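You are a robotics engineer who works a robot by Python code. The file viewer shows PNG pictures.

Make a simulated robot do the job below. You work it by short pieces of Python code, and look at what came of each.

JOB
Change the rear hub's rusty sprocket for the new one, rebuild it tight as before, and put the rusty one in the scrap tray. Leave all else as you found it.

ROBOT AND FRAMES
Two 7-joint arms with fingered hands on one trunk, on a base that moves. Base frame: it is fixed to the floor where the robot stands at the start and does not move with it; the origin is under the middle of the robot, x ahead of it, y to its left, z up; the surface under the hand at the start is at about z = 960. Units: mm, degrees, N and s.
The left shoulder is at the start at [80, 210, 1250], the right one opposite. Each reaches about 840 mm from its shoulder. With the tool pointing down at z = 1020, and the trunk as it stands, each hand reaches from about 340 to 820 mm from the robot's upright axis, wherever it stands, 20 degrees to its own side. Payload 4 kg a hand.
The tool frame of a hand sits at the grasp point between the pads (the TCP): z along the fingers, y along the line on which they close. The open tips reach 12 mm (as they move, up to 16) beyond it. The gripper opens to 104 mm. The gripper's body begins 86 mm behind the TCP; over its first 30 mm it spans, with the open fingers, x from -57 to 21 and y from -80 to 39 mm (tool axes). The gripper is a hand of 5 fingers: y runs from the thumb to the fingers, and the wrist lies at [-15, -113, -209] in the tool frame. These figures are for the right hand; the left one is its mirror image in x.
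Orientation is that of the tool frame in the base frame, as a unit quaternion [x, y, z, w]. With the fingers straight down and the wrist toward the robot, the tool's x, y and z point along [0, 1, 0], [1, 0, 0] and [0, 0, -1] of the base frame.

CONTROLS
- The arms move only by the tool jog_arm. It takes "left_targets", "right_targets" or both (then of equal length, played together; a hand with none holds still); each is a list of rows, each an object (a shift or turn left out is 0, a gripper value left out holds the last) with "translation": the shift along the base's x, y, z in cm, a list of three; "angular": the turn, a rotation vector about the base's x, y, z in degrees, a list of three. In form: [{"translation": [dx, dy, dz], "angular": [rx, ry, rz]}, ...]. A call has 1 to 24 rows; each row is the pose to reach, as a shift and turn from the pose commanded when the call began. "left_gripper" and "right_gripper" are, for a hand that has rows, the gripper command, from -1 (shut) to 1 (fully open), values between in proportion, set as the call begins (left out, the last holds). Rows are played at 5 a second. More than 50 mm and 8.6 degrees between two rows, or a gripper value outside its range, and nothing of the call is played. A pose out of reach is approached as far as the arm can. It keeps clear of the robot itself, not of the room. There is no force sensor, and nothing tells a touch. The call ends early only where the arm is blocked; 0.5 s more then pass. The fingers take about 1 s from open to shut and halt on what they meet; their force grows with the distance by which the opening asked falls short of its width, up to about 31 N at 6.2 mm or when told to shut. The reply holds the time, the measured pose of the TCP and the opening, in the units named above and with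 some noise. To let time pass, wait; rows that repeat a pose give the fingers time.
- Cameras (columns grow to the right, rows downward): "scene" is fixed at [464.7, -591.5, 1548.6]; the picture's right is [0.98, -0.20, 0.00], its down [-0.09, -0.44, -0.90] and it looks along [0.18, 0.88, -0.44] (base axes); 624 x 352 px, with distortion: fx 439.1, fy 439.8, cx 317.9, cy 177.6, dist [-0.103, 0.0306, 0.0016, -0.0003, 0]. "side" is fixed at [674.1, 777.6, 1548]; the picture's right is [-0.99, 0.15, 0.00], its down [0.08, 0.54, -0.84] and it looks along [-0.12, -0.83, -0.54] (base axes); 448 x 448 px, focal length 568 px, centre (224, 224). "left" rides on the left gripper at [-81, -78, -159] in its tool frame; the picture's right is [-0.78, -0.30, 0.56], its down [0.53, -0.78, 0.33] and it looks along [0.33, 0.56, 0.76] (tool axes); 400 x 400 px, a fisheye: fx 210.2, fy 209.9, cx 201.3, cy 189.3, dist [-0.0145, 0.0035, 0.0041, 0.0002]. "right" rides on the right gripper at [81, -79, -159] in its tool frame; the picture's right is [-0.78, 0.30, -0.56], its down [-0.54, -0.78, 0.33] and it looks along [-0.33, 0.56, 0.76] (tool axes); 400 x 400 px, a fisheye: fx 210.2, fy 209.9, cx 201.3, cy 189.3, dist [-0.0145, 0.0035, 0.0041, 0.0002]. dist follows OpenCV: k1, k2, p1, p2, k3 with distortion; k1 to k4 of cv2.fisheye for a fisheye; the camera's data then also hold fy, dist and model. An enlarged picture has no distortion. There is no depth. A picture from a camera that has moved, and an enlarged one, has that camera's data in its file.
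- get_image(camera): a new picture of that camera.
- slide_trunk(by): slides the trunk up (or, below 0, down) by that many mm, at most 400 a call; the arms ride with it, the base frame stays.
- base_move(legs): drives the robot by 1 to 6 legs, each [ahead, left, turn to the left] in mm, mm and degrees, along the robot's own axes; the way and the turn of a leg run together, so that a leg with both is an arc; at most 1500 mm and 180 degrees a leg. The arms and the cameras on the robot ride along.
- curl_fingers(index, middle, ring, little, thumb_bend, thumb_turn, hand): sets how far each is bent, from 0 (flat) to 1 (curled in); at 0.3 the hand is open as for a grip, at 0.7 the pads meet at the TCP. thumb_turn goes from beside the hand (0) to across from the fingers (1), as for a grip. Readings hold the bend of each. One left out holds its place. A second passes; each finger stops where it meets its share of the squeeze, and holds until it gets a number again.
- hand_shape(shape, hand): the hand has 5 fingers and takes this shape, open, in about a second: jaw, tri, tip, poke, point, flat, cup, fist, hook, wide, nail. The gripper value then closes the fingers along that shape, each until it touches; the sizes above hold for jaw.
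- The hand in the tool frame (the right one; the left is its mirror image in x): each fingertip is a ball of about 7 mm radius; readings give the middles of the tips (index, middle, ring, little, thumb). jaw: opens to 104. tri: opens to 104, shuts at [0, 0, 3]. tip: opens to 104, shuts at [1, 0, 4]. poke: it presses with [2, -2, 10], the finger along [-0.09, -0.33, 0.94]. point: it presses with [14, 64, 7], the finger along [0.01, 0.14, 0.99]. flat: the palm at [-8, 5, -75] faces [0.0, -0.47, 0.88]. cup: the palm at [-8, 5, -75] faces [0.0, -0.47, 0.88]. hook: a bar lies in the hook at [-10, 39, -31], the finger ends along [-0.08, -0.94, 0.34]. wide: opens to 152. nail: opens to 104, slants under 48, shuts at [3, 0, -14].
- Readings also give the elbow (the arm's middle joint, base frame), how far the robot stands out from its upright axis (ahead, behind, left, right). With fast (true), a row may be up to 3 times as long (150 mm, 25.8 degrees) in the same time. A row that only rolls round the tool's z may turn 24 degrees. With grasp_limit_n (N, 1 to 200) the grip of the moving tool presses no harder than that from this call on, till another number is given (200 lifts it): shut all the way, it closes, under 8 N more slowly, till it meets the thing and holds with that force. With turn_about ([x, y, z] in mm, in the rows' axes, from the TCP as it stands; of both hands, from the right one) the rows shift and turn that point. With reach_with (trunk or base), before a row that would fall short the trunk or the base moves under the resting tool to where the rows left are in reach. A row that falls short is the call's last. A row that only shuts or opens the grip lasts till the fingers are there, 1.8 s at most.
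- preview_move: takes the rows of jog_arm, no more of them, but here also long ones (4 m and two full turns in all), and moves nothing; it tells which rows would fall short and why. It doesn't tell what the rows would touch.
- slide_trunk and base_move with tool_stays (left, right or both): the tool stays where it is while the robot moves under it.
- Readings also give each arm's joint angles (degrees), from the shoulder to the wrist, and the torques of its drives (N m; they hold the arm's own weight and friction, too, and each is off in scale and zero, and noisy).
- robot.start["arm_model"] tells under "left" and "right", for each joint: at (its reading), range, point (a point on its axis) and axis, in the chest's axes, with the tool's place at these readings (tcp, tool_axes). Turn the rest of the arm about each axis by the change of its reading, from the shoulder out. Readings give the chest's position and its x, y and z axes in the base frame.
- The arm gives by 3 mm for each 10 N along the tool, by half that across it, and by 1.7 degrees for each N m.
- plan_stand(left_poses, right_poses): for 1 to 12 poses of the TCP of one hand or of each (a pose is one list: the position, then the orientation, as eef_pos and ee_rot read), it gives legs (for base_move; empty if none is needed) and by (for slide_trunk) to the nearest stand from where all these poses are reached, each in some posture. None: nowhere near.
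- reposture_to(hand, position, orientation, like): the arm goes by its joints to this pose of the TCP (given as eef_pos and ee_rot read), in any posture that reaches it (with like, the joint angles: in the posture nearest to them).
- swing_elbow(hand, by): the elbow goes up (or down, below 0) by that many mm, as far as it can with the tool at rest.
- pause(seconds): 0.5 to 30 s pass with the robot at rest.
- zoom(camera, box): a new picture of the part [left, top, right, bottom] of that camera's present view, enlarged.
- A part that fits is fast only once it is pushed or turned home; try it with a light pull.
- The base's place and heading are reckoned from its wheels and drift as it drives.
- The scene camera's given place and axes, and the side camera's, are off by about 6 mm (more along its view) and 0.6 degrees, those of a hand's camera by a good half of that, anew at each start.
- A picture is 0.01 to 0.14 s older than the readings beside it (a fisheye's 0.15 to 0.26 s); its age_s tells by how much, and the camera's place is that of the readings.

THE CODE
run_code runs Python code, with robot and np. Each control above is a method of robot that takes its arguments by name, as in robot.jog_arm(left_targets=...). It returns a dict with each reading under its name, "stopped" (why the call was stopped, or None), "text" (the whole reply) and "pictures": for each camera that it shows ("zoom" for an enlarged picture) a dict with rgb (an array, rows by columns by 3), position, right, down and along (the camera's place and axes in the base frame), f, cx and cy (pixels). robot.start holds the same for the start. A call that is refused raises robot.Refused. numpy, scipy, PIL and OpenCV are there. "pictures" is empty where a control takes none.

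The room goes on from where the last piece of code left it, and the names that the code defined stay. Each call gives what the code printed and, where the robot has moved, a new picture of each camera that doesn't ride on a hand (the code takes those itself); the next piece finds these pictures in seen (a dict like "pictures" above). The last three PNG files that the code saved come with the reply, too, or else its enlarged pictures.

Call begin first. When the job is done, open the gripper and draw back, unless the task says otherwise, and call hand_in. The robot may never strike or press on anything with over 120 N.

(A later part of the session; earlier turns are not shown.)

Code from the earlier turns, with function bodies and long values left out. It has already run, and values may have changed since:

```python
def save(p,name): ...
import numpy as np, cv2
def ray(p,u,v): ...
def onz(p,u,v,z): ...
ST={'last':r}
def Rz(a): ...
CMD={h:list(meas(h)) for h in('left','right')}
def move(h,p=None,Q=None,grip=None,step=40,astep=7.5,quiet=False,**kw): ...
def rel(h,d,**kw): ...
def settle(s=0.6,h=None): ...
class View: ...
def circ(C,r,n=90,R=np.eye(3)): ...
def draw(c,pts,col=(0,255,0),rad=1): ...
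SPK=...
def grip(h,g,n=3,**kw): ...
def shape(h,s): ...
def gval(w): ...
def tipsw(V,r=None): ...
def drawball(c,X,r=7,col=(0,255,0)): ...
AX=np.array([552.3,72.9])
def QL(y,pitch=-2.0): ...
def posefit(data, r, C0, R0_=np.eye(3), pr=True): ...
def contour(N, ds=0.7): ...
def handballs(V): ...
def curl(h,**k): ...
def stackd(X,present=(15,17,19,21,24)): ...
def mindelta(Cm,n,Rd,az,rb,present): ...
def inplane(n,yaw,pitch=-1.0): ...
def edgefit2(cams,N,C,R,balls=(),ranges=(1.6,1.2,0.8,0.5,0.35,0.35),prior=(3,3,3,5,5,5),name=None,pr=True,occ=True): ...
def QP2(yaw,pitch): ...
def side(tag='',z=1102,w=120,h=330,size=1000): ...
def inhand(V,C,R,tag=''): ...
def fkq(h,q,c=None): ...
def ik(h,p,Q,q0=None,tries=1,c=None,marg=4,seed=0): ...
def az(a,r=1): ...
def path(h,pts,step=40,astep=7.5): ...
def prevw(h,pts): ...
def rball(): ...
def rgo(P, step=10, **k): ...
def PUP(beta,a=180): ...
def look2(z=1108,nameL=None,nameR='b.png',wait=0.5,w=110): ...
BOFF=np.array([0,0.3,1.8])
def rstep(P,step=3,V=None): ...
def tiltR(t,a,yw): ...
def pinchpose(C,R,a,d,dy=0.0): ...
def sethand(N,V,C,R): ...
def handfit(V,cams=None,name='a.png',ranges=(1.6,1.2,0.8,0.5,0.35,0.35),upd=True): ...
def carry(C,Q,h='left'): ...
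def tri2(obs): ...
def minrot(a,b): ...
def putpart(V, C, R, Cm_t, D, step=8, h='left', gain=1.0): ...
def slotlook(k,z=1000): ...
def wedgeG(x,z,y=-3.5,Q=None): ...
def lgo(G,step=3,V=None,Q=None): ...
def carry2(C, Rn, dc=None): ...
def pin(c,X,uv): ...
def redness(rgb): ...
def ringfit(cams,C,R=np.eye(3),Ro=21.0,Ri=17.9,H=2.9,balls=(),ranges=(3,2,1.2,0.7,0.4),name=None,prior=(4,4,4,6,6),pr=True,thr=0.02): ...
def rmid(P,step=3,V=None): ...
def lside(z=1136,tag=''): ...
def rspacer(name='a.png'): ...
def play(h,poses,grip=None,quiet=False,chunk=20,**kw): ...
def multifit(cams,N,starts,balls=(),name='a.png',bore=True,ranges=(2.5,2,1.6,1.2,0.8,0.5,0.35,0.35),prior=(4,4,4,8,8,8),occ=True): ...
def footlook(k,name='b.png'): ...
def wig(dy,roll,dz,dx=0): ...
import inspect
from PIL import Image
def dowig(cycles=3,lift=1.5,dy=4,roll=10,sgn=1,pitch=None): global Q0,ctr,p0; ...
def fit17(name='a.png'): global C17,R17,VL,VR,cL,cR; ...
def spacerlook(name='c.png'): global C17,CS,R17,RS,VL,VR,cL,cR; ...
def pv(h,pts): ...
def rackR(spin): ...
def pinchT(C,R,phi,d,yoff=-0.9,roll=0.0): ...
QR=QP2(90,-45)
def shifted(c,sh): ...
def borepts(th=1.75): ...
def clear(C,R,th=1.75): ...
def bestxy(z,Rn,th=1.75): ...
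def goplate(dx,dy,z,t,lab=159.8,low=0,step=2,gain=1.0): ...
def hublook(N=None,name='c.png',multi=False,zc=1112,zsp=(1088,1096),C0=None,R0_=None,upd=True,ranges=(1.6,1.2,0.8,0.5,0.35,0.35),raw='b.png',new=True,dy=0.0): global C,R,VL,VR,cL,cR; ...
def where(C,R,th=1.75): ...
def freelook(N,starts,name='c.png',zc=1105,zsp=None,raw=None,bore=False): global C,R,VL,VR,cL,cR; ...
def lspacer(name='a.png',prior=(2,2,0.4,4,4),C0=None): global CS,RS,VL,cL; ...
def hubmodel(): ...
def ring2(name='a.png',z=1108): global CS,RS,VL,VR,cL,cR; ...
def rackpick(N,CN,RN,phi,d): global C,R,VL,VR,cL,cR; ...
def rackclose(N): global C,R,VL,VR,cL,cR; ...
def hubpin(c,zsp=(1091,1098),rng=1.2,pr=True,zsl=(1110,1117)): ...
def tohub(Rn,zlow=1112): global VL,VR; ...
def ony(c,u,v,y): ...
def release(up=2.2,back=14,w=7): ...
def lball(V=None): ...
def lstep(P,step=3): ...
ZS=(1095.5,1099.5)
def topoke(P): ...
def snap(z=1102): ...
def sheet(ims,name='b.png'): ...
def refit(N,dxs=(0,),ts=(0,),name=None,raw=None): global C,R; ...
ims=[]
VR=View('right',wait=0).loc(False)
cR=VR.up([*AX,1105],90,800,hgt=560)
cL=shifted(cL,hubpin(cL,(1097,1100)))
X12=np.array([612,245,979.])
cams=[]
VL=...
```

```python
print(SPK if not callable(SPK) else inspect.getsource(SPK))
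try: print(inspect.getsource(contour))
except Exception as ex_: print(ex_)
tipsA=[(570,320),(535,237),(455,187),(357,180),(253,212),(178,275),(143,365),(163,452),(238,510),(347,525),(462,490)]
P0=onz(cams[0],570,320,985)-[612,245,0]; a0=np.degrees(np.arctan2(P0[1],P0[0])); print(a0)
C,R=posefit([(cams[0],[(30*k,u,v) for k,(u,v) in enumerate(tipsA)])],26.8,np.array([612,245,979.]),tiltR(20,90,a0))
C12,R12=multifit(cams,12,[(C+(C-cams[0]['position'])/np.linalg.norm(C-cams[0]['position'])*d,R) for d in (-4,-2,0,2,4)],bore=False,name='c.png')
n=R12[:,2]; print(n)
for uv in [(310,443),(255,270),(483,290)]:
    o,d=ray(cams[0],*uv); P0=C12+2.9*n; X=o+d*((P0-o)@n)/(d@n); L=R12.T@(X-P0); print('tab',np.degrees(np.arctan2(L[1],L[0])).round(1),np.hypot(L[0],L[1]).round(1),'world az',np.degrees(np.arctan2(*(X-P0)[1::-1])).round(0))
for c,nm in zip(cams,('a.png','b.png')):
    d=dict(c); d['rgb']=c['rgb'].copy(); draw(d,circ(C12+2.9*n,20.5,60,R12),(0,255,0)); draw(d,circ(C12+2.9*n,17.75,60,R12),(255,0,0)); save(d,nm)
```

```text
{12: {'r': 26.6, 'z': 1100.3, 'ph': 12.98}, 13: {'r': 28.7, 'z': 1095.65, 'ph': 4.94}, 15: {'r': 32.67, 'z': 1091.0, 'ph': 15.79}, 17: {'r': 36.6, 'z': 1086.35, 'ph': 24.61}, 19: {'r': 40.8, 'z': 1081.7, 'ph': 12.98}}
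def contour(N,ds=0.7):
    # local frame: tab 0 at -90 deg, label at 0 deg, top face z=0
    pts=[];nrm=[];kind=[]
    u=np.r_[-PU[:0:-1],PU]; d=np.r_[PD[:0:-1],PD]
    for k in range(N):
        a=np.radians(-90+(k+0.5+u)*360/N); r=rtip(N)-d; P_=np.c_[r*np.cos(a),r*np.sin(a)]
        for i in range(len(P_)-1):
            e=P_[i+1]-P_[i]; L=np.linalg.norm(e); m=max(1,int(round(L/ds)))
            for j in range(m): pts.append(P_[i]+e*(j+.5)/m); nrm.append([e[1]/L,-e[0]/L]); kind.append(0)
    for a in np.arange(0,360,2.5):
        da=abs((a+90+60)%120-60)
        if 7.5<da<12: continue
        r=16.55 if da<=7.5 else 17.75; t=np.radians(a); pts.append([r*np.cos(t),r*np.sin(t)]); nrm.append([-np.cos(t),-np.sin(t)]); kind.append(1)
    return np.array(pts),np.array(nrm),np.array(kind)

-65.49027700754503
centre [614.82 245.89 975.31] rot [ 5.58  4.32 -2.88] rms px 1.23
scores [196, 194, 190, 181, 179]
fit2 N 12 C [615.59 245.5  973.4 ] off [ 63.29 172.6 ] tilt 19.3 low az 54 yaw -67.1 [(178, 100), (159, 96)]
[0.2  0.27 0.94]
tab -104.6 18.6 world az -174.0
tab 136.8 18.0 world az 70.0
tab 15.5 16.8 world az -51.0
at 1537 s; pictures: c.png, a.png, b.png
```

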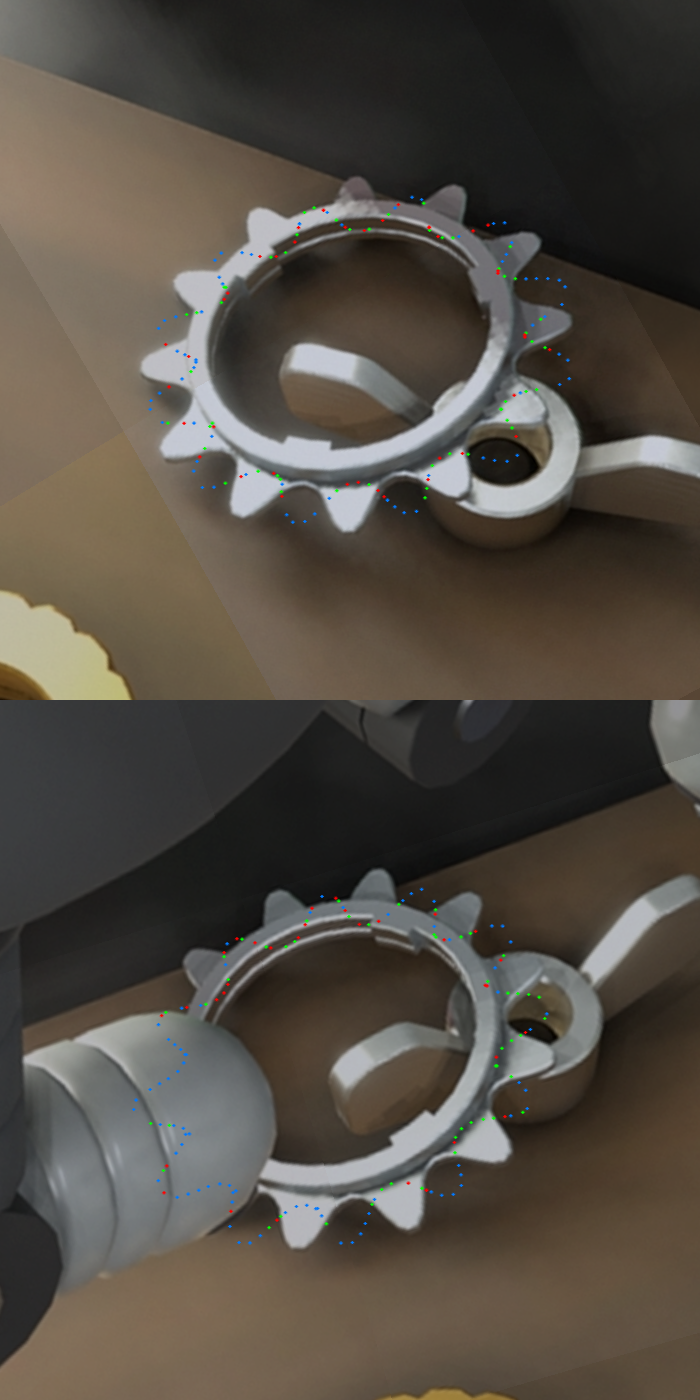

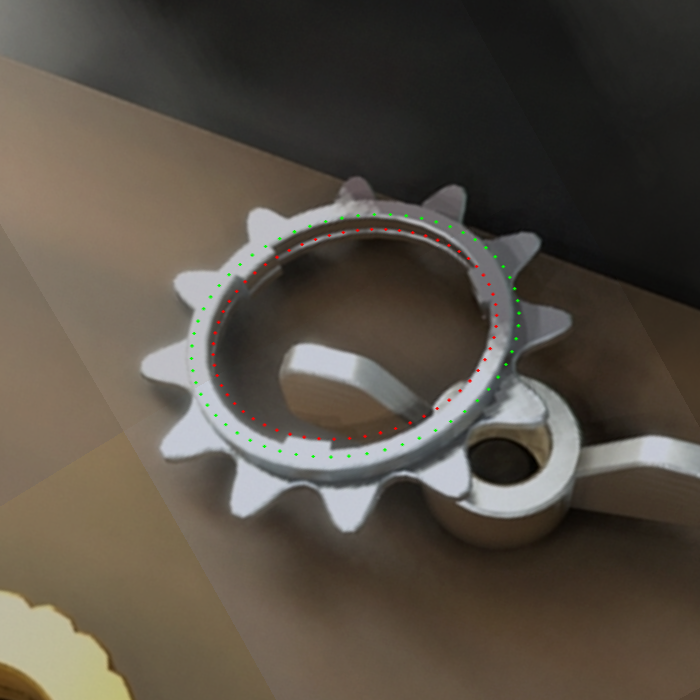

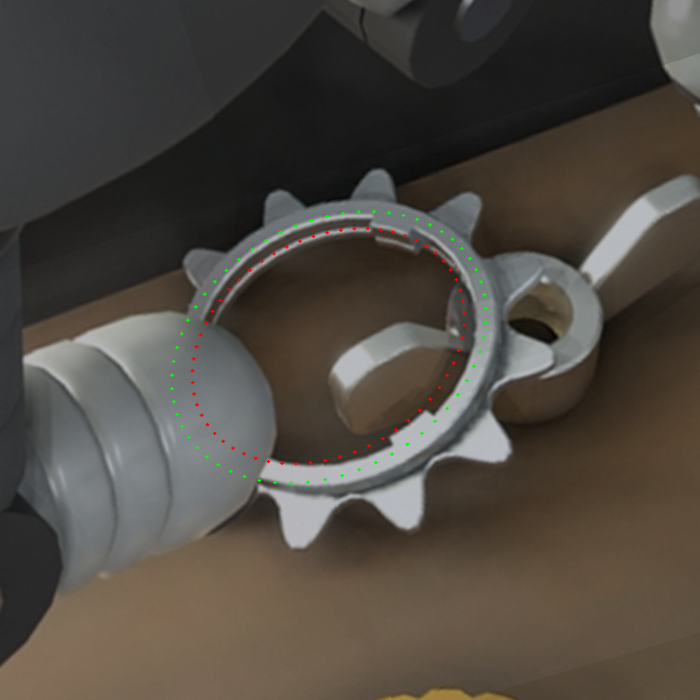

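```python
Rs=R@Rz(-15)
C12,R12=multifit(cams,12,[(C+(C-cams[0]['position'])/np.linalg.norm(C-cams[0]['position'])*d,Rs) for d in (-6,-4,-2,0,2)],bore=False,name='c.png')
n=R12[:,2]; print(n, [np.degrees(np.arctan2(*(R12@az(a))[1::-1])).round(1) for a in (-90,30,150)])
for c,nm in zip(cams,('a.png','b.png')):
    d=dict(c); d['rgb']=c['rgb'].copy(); draw(d,circ(C12+2.9*n,20.5,60,R12),(0,255,0)); draw(d,circ(C12+2.9*n,17.75,60,R12),(255,0,0)); save(d,nm)
```

```text
scores [389, 388, 388, 387, 387]
fit2 N 12 C [614.08 245.77 977.52] off [ 61.78 172.87] tilt 16.1 low az 68 yaw -82.3 [(292, 203), (231, 185)]
[0.1  0.26 0.96] [np.float64(-173.8), np.float64(-51.9), np.float64(67.1)]
at 1537 s; pictures: c.png, a.png, b.png
```

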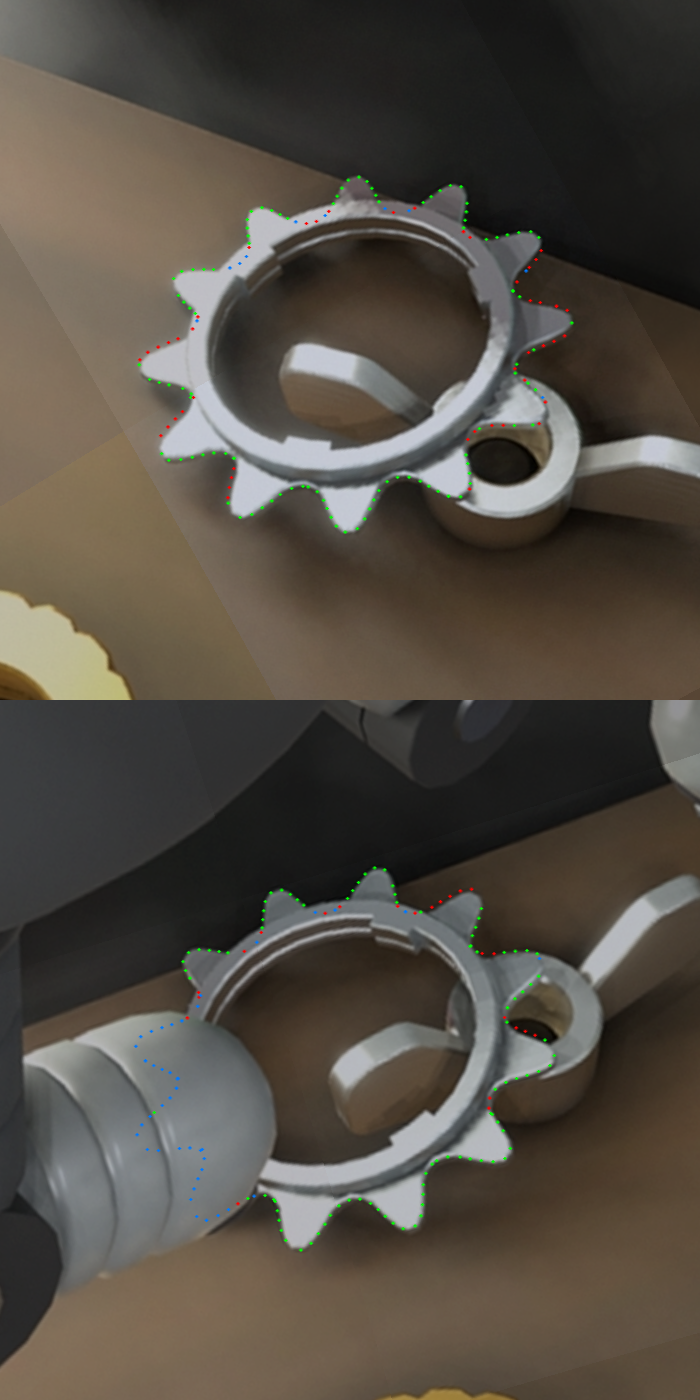

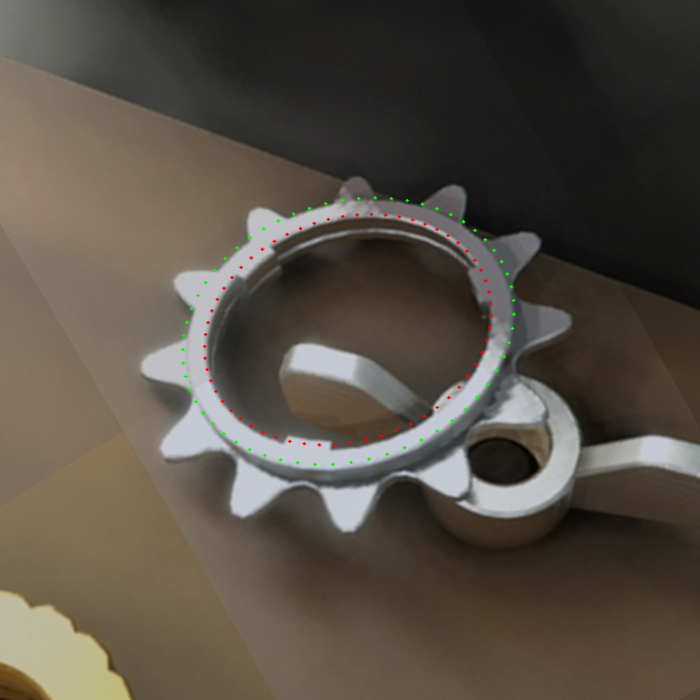

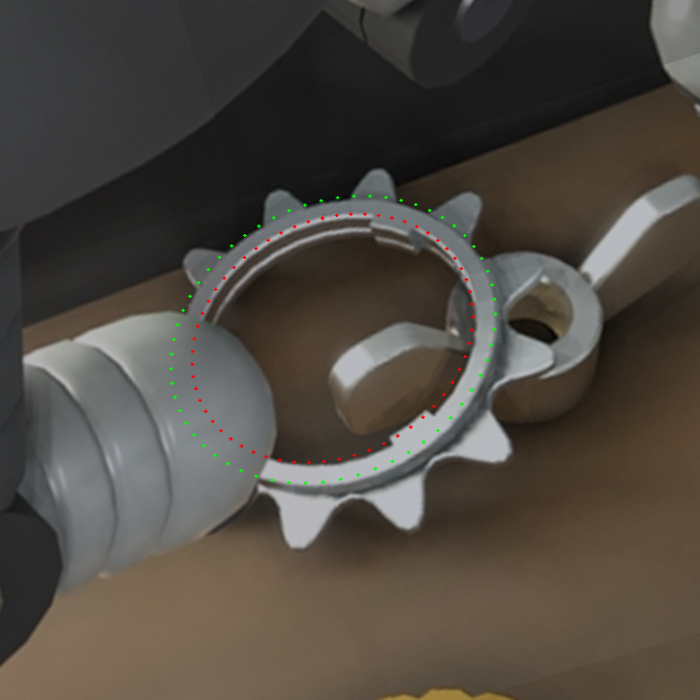

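```python
VL=View('left').loc(False); VR=View('right',wait=0).loc(False)
c=VL.up([696,304,1040],260,800); d=dict(c); d['rgb']=c['rgb'].copy()
for z in (962,1050): draw(d,circ([696,304,z],33,48),(0,255,0))
save(d,'a.png')
HM=[((-1,28,-14),(-1,46,-21),7.5),((-1,46,-21),(-3,56,-45),8),((-3,56,-45),(-8,30,-84),10),((9,36,-38),(10,30,-84),10),((27,30,-42),(28,28,-87),10),((43,22,-52),(46,22,-92),10),((46,22,-92),(-8,30,-84),11),((46,22,-92),(40,-50,-140),12),((-1,-30,-15),(0,-48,-22),7.5),((0,-48,-22),(0,-56,-60),10),((0,-56,-60),(0,-66,-110),15)]
HP=np.array([np.r_[np.array(a)*(1-s)+np.array(b)*s,r] for a,b,r in HM for s in np.linspace(0,1,6)])
cH=VR.up(VL.p+VL.R@[10,0,-60],200,800); 
sd=robot.zoom(camera='side',box=[200,230,330,360])['pictures']['zoom']; sd=dict(sd); sd['rgb']=cv2.resize(sd['rgb'],None,fx=2,fy=2); 
for k in('f','cx','cy'): sd[k]=sd[k]*2
sd.pop('fy',None)
try:
    for h_ in HP[::2]: drawball(sd,VL.p+VL.R@h_[:3],h_[3])
except Exception as ex_: print(ex_)
save(sd,'b.png')
NBT=np.array([-1.6,-0.6,-6.6])
def nailQ(psi,frac):
    y=az(psi); y[2]=-(y[:2]@n[:2])/n[2]; y/=np.linalg.norm(y)
    z0=np.array([0,0,-1.]); z0-=y*(z0@y); z0/=np.linalg.norm(z0); z=z0*(1-frac)-n*frac; z/=np.linalg.norm(z)
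    return np.c_[np.cross(y,z),y,z]
for psi in (-60,-40,-22,-10,0,10,20,30,45,60,75,90):
    o=[]
    for fr in (0,0.5,1):
        Q=nailQ(psi,fr); p=C12-Q@NBT; X=p+HP[:,:3]@Q.T; o.append((round(float((np.hypot(X[:,0]-696,X[:,1]-304)-33-HP[:,3]).min())),round(float(np.degrees(np.arccos(-Q[:,2]@n))))))
    print(psi,o,'low z',round(float((X[:,2]-HP[:,3]).min()),1))
```

```text
code281:23: RuntimeWarning: invalid value encountered in arccos
  Q=nailQ(psi,fr); p=C12-Q@NBT; X=p+HP[:,:3]@Q.T; o.append((round(float((np.hypot(X[:,0]-696,X[:,1]-304)-33-HP[:,3]).min())),round(float(np.degrees(np.arccos(-Q[:,2]@n))))))
Traceback (most recent call last):
  File "code281", line 23, in <module>
    Q=nailQ(psi,fr); p=C12-Q@NBT; X=p+HP[:,:3]@Q.T; o.append((round(float((np.hypot(X[:,0]-696,X[:,1]-304)-33-HP[:,3]).min())),round(float(np.degrees(np.arccos(-Q[:,2]@n))))))
                                                                                                                               ~~~~~^^^^^^^^^^^^^^^^^^^^^^^^^^^^^^^^^^^^^^^^^
ValueError: cannot convert float NaN to integer
at 1538 s; pictures: scene, side, a.png, b.png
```

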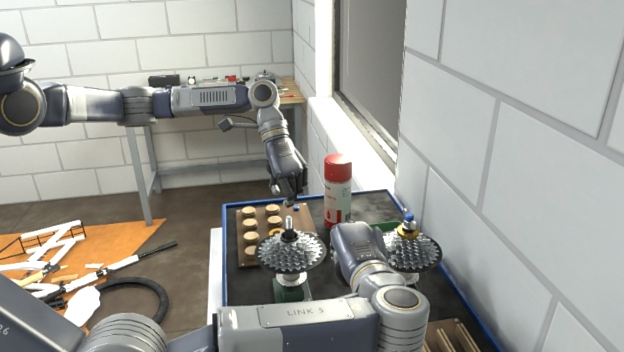

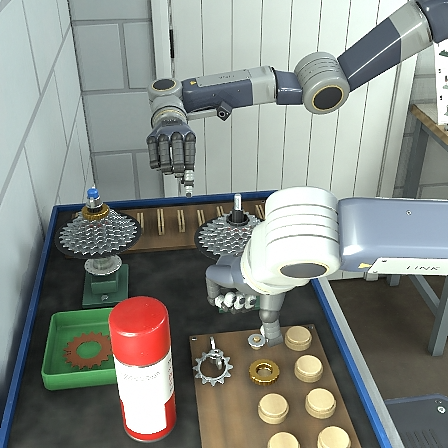

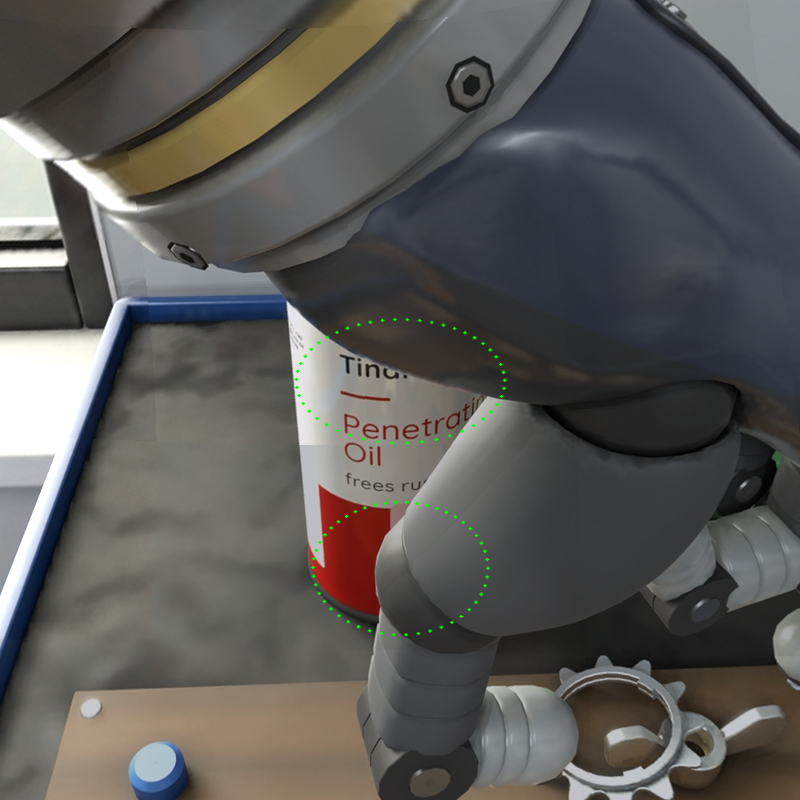

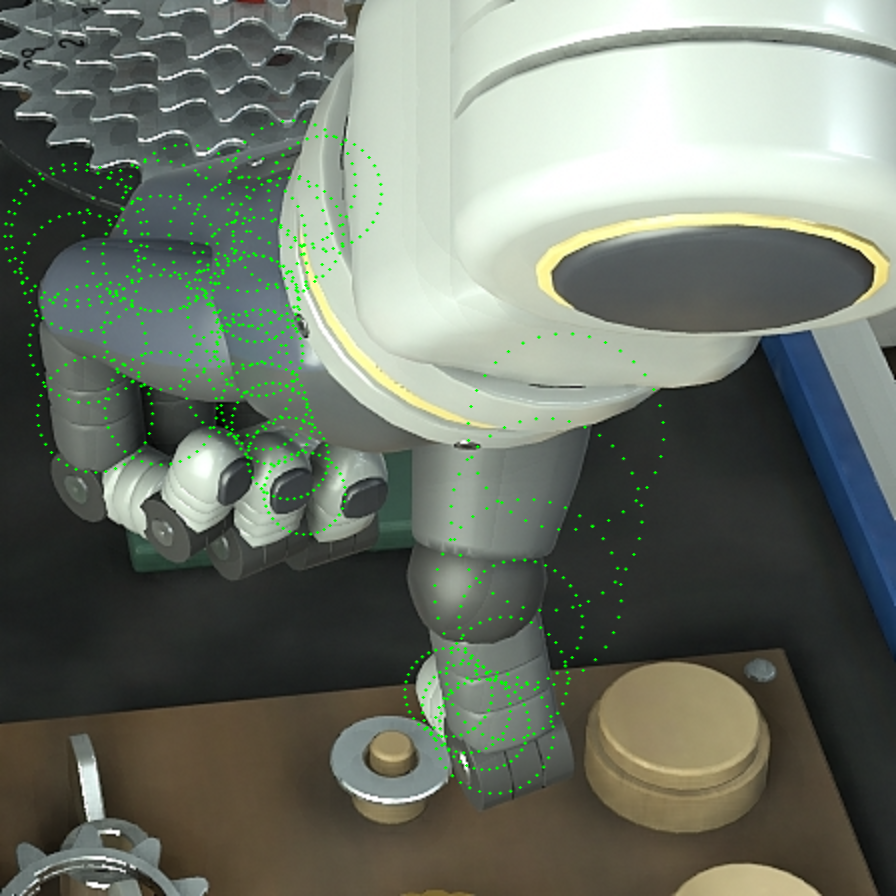

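```python
for psi in (-60,-40,-22,-10,0,10,20,30,45,60,75,90):
    o=[]
    for fr in (0,0.5,1):
        Q=nailQ(psi,fr); p=C12-Q@NBT; X=p+HP[:,:3]@Q.T; dd=np.hypot(X[:,0]-696,X[:,1]-307)-33-HP[:,3]; j=dd.argmin(); o.append((round(float(dd[j])),int(j//6),round(float(np.degrees(np.arccos(min(1,-Q[:,2]@n)))))))
    print(psi,o,'low z',round(float((X[:,2]-HP[:,3]).min()),1))
```

```text
-60 [(10, 7, 13), (0, 7, 6), (-9, 7, 0)] low z 972.8
-40 [(8, 7, 15), (-3, 7, 8), (-13, 7, 0)] low z 975.3
-22 [(5, 7, 16), (-3, 7, 8), (-10, 7, 0)] low z 977.0
-10 [(5, 7, 16), (1, 7, 8), (-1, 7, 0)] low z 975.2
0 [(7, 7, 15), (6, 7, 7), (4, 4, 0)] low z 973.9
10 [(10, 4, 14), (9, 4, 7), (6, 2, 0)] low z 972.7
20 [(4, 2, 12), (1, 2, 6), (-1, 2, 0)] low z 971.6
30 [(-3, 2, 10), (-4, 2, 5), (-4, 2, 0)] low z 970.7
45 [(-4, 2, 6), (-3, 2, 3), (-2, 2, 0)] low z 969.7
60 [(6, 2, 2), (6, 2, 1), (7, 2, 0)] low z 969.2
75 [(20, 6, 2), (19, 6, 1), (18, 6, 0)] low z 969.3
90 [(32, 6, 6), (28, 6, 3), (25, 6, 0)] low z 969.8
at 1538 s; pictures: none, as the robot has not moved
```

```python
Qn=nailQ(8,0.85); NBT=np.array([-1.6,-0.6,-6.0]); G=C12-Qn@NBT
move('left',[575,250,1075],QL(-20,0),step=20,quiet=True)
pts=[(G+[-15,-5,70],Qn),(G+[-6,0,30],Qn)]
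t=pv('left',pts+[(G,Qn)]); assert 'every row' in t,t
play('left',path('left',pts,step=15),grip=gval(39),quiet=True)
print(settle(0.5)['left_width'],np.array(ST['last']['left_fingertips'])[[0,4]])
VL=View('left').loc(False); print(len(VL.obs),VL.p-G)
cL=VL.up(C12+[0,0,8],100,700); C,R=edgefit2([cL],12,C12,R12,bore=False,balls=handballs(VL)[:1]+handballs(VL)[2:3],name='a.png',prior=(1,1,1,1,1,1))
sd=robot.zoom(camera='side',box=[110,270,250,410])['pictures']['zoom']; Image.fromarray(sd['rgb']).resize((800,800)).save('b.png')
VR=View('right',wait=0).loc(False); save(VR.up([650,270,1060],260,800),'c.png')
```

```text
38.0 [[ -2.2  27.1 -13.1]
 [ -1.6 -27.  -14.3]]
3 [-4.54 -2.2  32.8 ]
fit2 N 12 C [614.27 246.17 975.84] off [ 61.97 173.27] tilt 15.7 low az 71 yaw -82.2 [(233, 179)]
at 1543 s; pictures: scene, side, a.png, b.png, c.png
```

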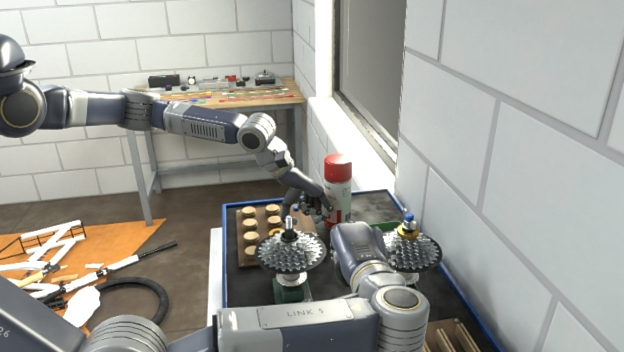

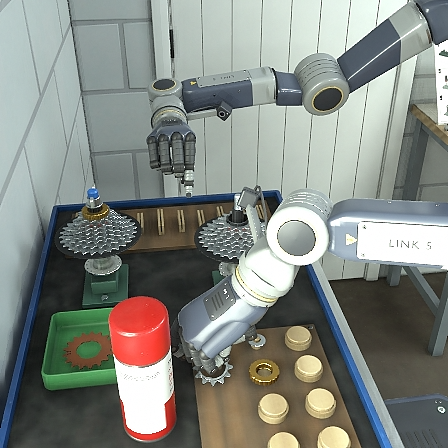

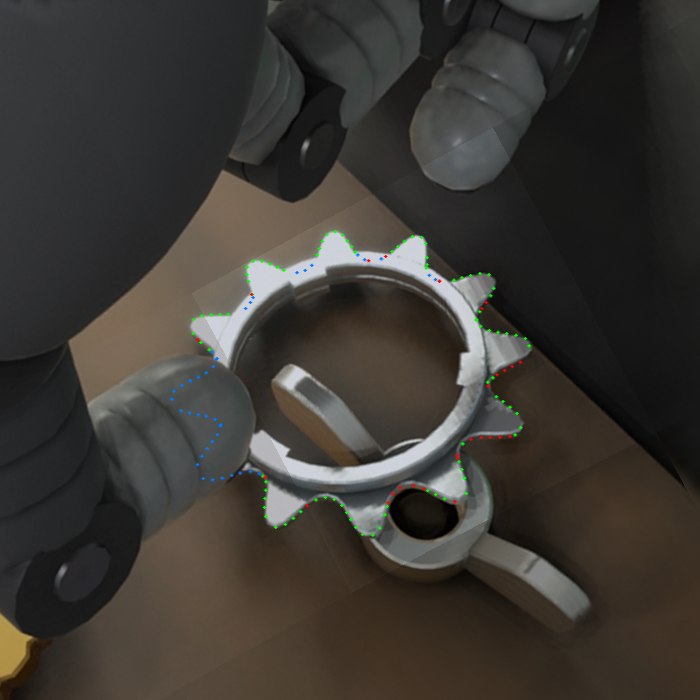

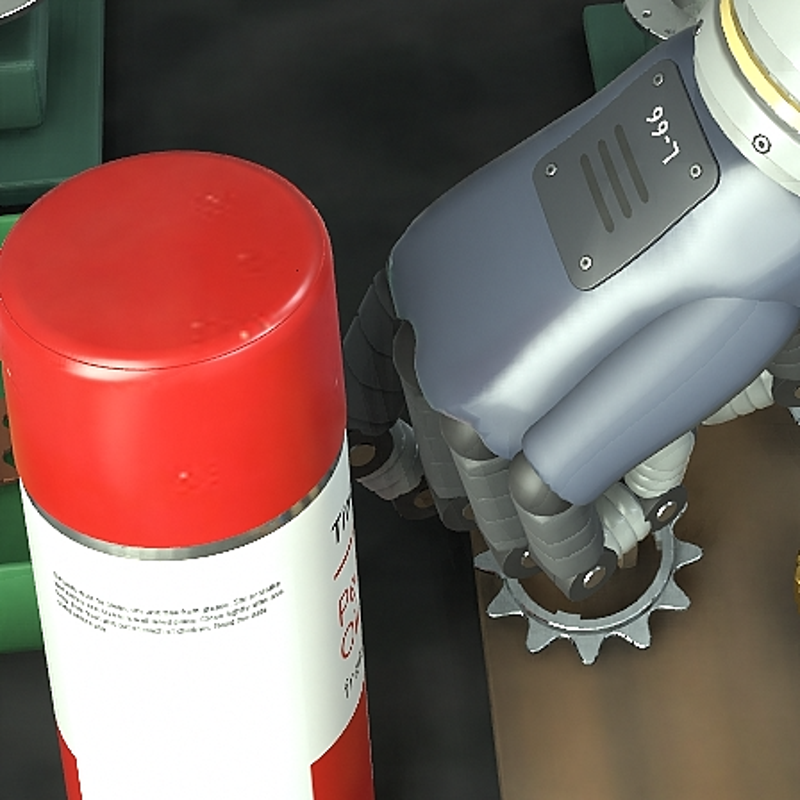

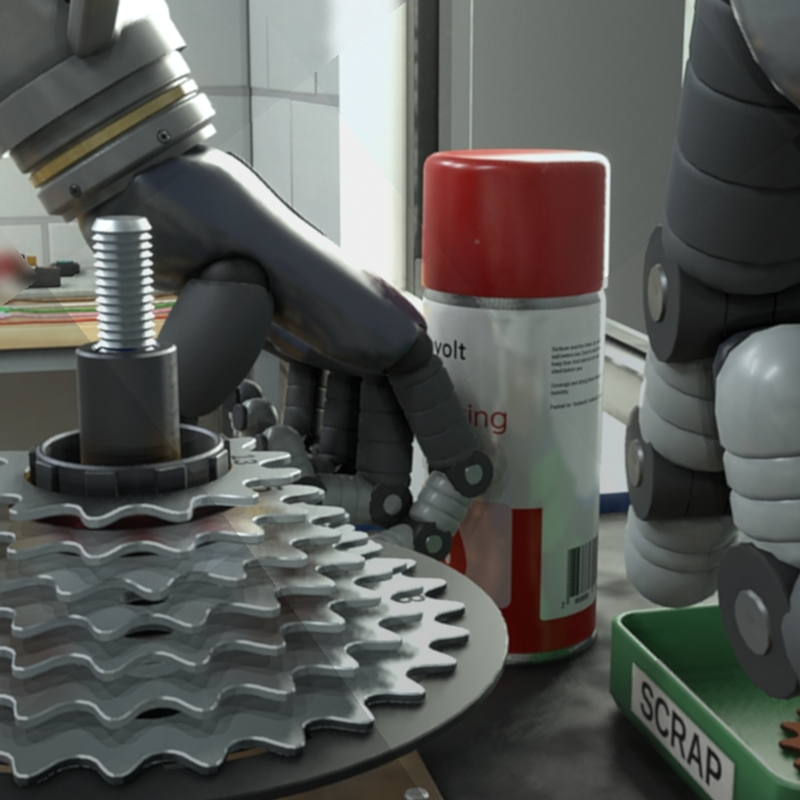

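```python
C12=np.array([614.0,245.8,977.3]); G=C12-Qn@NBT
def look12(name='a.png'):
    global VL,cL,C,R
    VL=View('left').loc(False); cL=VL.up(C12+[0,0,3],85,700); B=handballs(VL)
    C,R=edgefit2([cL],12,C12,R12,bore=False,balls=B[:1]+B[2:3],name=name,prior=(1,1,1,1,1,1),pr=False)
    v=C-cL['position']; C=C+v*((C12-C)@n)/(v@n)
    T=np.array(VL.r['left_fingertips'])[[0,4]]
    print(len(VL.obs),'C',C,'in tool',VL.R.T@(C-VL.p),'n',VL.R.T@R[:,2],'tips',T.tolist()); return C-(VL.p+VL.R@NBT)
e=look12(None)
rel('left',e+[0,0,14],step=5,quiet=True); e=look12(None)
rel('left',(e+[0,0,6])*[0.7,0.7,1],step=3,quiet=True); e=look12(None)
rel('left',(e+n*2)*[0.7,0.7,1],step=2,quiet=True); e=look12(); print(e)
save(cL,'b.png')
```

```text
3 C [613.9  245.81 977.31] in tool [ 6.56  8.71 24.97] n [ 0.04 -0.02 -1.  ] tips [[-2.2, 27.1, -13.1], [-1.6, -27.0, -14.3]]
3 C [613.85 245.98 977.27] in tool [1.1  1.93 6.9 ] n [ 0.04 -0.02 -1.  ] tips [[-2.2, 27.1, -13.1], [-1.6, -27.0, -14.3]]
2 C [613.92 246.06 977.24] in tool [-0.09  0.31 -0.39] n [ 0.05 -0.02 -1.  ] tips [[-2.2, 27.1, -13.1], [-1.6, -27.0, -14.3]]
2 C [613.96 246.12 977.22] in tool [-1.52 -0.75 -4.24] n [ 0.05 -0.02 -1.  ] tips [[-2.2, 27.1, -13.1], [-1.6, -27.0, -14.3]]
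[-0.35 -0.33 -1.7 ]
at 1548 s; pictures: scene, side, a.png, b.png
```

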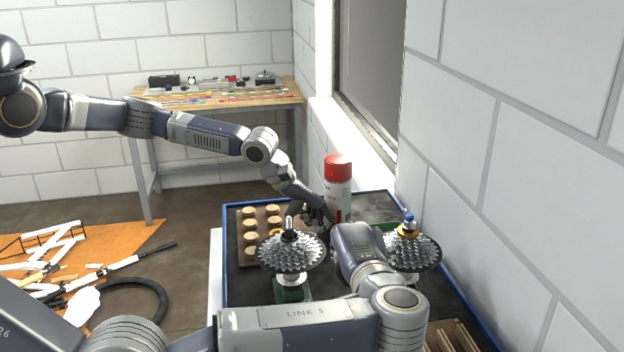

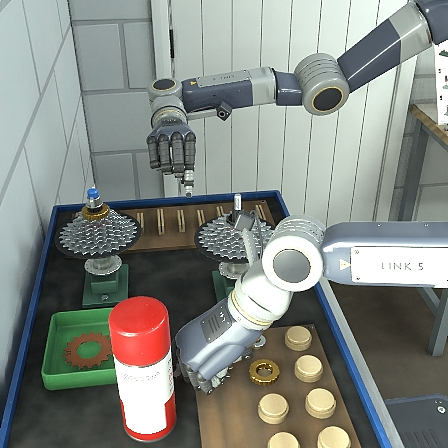

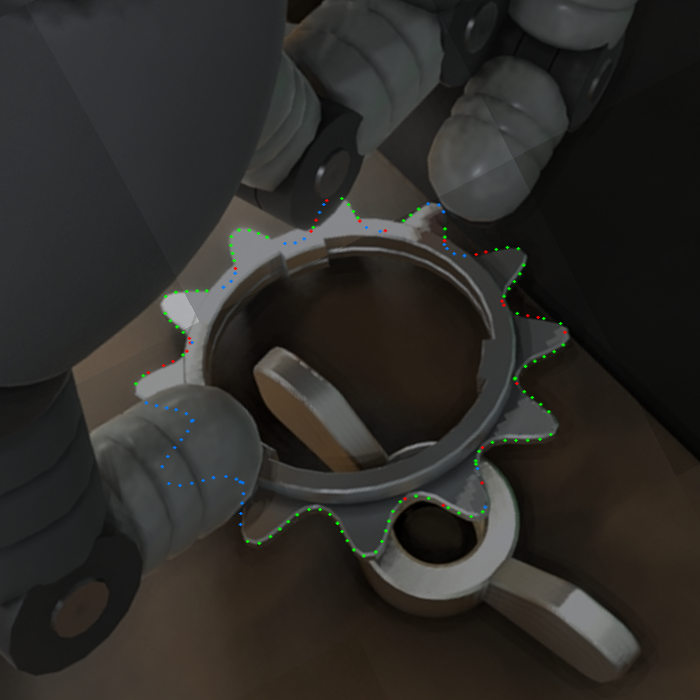

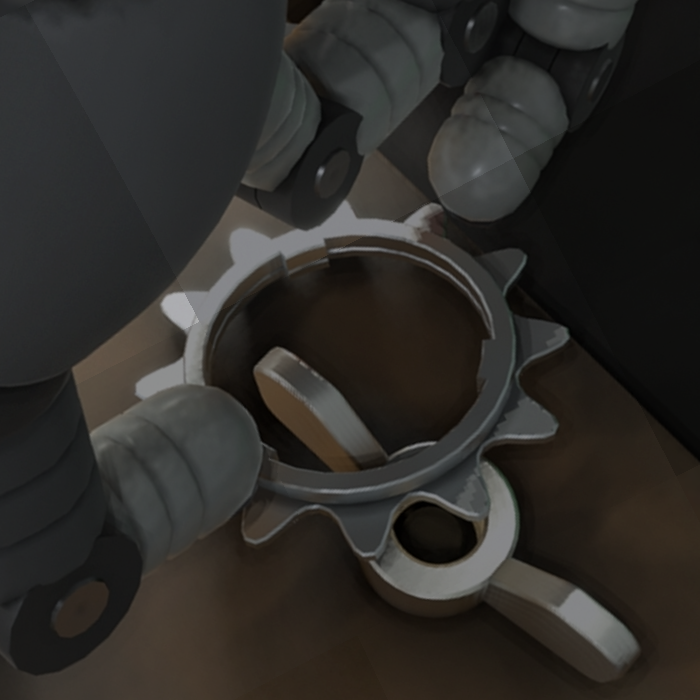

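```python
rel('left',-n*1.3,quiet=True); e=look12(None)
print(grip('left',-1,n=6,grasp_limit_n=5)); e=look12()
```

```text
2 C [613.93 246.11 977.23] in tool [-1.68 -1.11 -5.31] n [ 0.05 -0.03 -1.  ] tips [[-2.2, 27.1, -13.1], [-1.6, -27.0, -14.3]]
(25.9, array([[ -1.7,  22.4, -12.3],
       [  9.3,  -4. , -47.3],
       [ 25.1,  -6.3, -54.4],
       [ 36.5,  -8.5, -61.9],
       [ -3.4, -16.3, -14.7]]))
2 C [613.25 245.41 977.49] in tool [-2.38 -1.99 -5.27] n [-0.01 -0.02 -1.  ] tips [[-3.0, 13.9, -13.9], [-2.5, -14.8, -15.6]]
at 1554 s; pictures: scene, side, a.png
```

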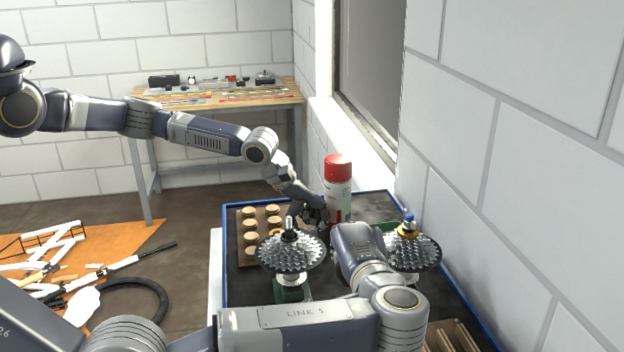

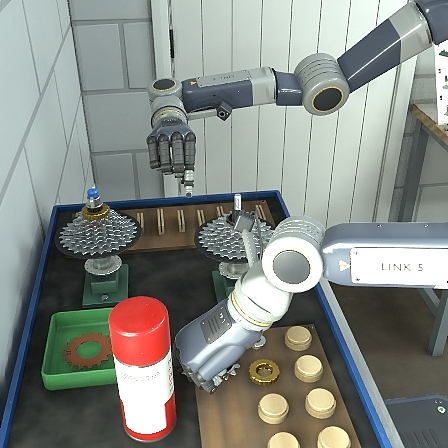

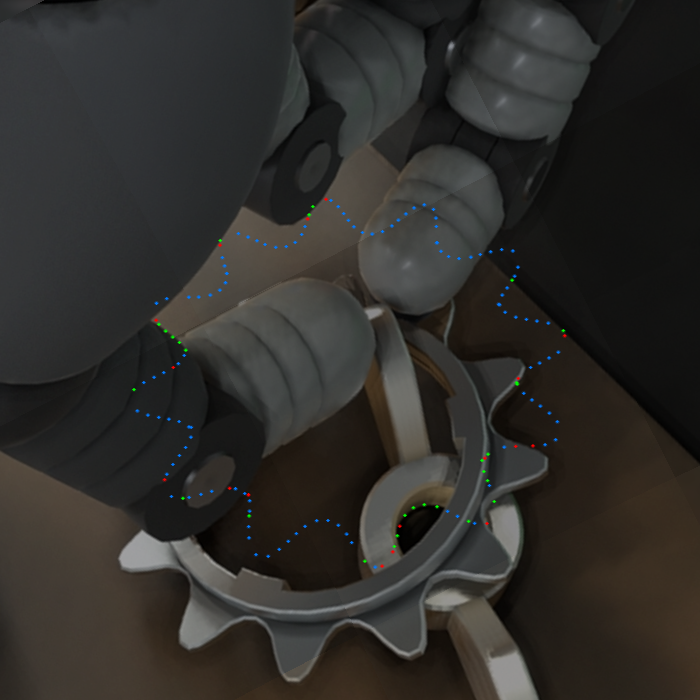

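```python
r=settle(0.5); print(r['left_width'],np.array(r['left_fingertips'])[[0,4]])
VL=View('left').loc(False); save(VL.up(C12+[-8,-5,3],95,700),'c.png')
# rise a little while opening so the thumb does not drag the collar
p,Q=CMD['left']
play('left',[(p+n*1.5,Q),(p+n*3,Q),(p+n*4.5,Q),(p+n*4.5,Q),(p+n*4.5,Q)],grip=gval(24),quiet=True,grasp_limit_n=10)
rel('left',[-8,-3,25],step=6,quiet=True); grip('left',gval(60),n=3)
VL=View('left').loc(False); cams=[VL.up([600,238,980],100,700)]; save(cams[0],'a.png')
sd=robot.zoom(camera='side',box=[170,310,280,420])['pictures']['zoom']; Image.fromarray(sd['rgb']).resize((700,700)).save('b.png')
```

```text
5.4 [[ -3.    9.9 -14.6]
 [ -2.3  -8.5 -15.7]]
at 1560 s; pictures: scene, side, c.png, a.png, b.png
```

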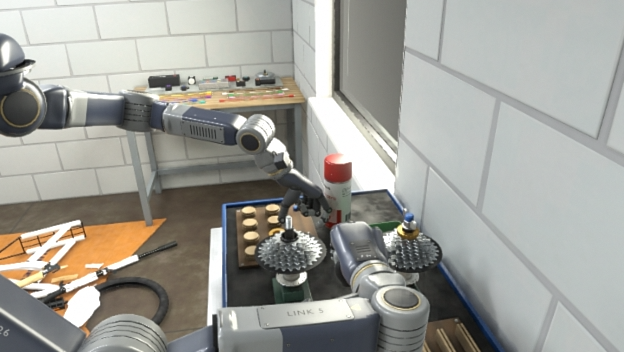

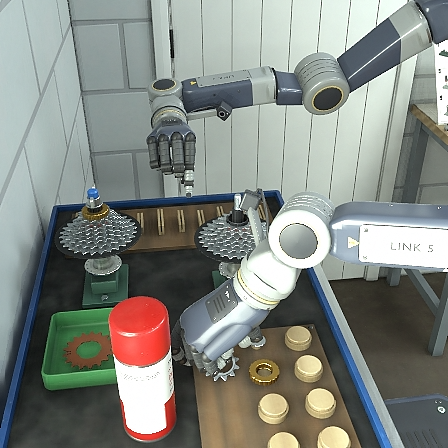

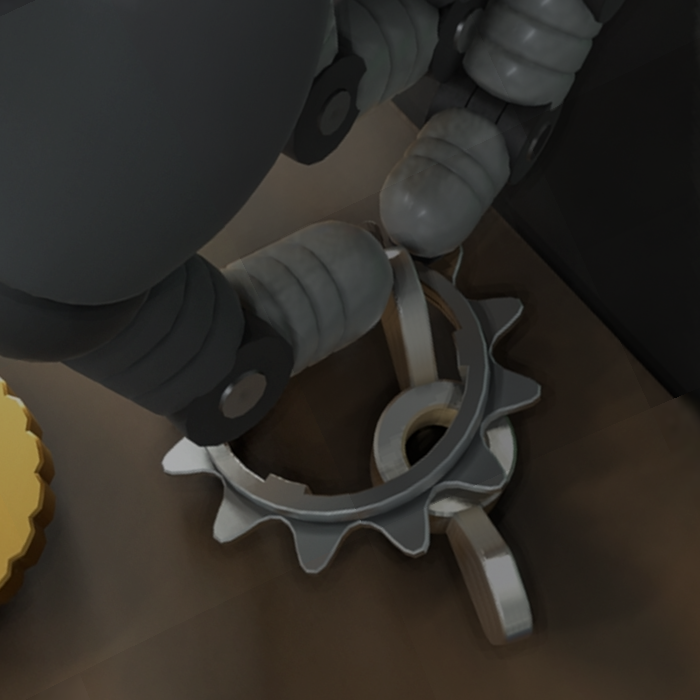

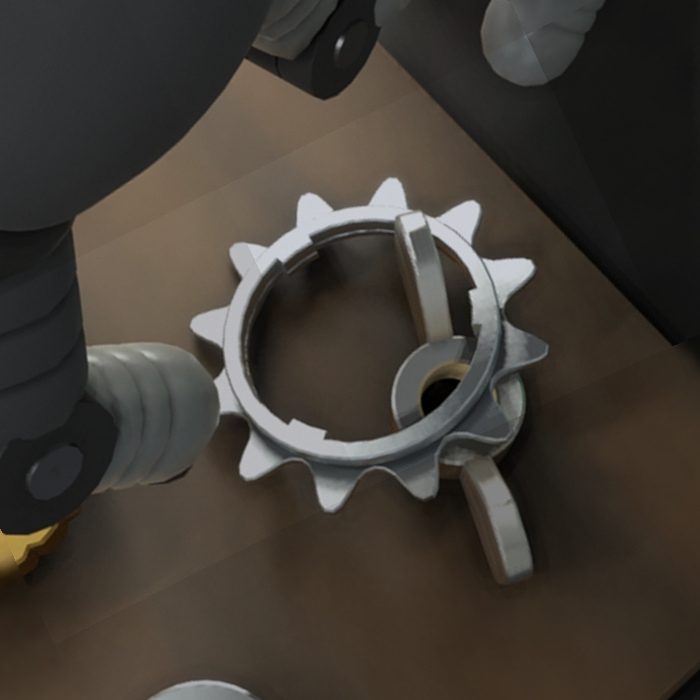

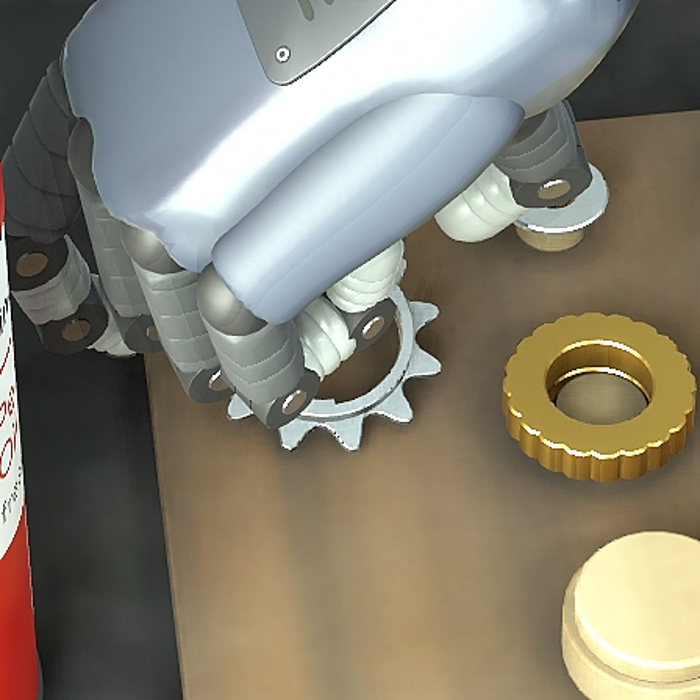

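```python
for p,Q in (([575,245,1040],QL(-30,0)),([560,262,1050],QL(-80,0)),([560,235,1040],QL(35,0))):
    t=pv('left',[(p,Q)]); assert 'every row' in t,t
    move('left',p,Q,step=25,quiet=True); VL=View('left').loc(False); print(len(VL.obs)); cams.append(VL.up([603,238,979],85,700))
tipsA=[(545,351),(531,262),(476,203),(393,180),(305,195),(233,247),(194,326),None,(244,478),(331,509),(430,494)]
P0=onz(cams[0],545,351,983)-[603,238,0]; a0=np.degrees(np.arctan2(P0[1],P0[0]))
C,R=posefit([(cams[0],[(30*k,*uv) for k,uv in enumerate(tipsA) if uv])],26.6,np.array([603,238,978.]),tiltR(18,100,a0))
v=(C-cams[0]['position']); v/=np.linalg.norm(v)
C12,R12=multifit(cams,12,[(C+v*d,R@Rz(-15)) for d in (-4,-2,0,2)],bore=False,name=None)
n=R12[:,2]; print(n, [np.degrees(np.arctan2(*(R12@az(a))[1::-1])).round(1) for a in (-90,30,150)],'low rim z',C12[2]-1.75*n[2]-25.1*np.sqrt(1-n[2]**2))
ims=[]
for c in cams:
    d=dict(c); d['rgb']=c['rgb'].copy(); draw(d,circ(C12+2.9*n,20.5,60,R12),(0,255,0)); draw(d,C12+26.6*np.array([az(15+30*k) for k in range(12)])@R12.T,(255,0,0),2); ims.append(d['rgb'])
sheet(ims,'a.png')
```

```text
4
5
3
centre [603.45 238.96 976.79] rot [ 3.13 -1.25 -2.05] rms px 1.08
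scores [804, 803, 803, 801]
fit2 N 12 C [603.24 239.2  978.11] off [ 50.94 166.3 ] tilt 16.0 low az 96 yaw -66.0 [(283, 177), (292, 205), (307, 238), (257, 181)]
[-0.03  0.27  0.96] [np.float64(-157.1), np.float64(-35.4), np.float64(83.0)] low rim z 969.4913140595041
at 1569 s; pictures: scene, side, a.png
```

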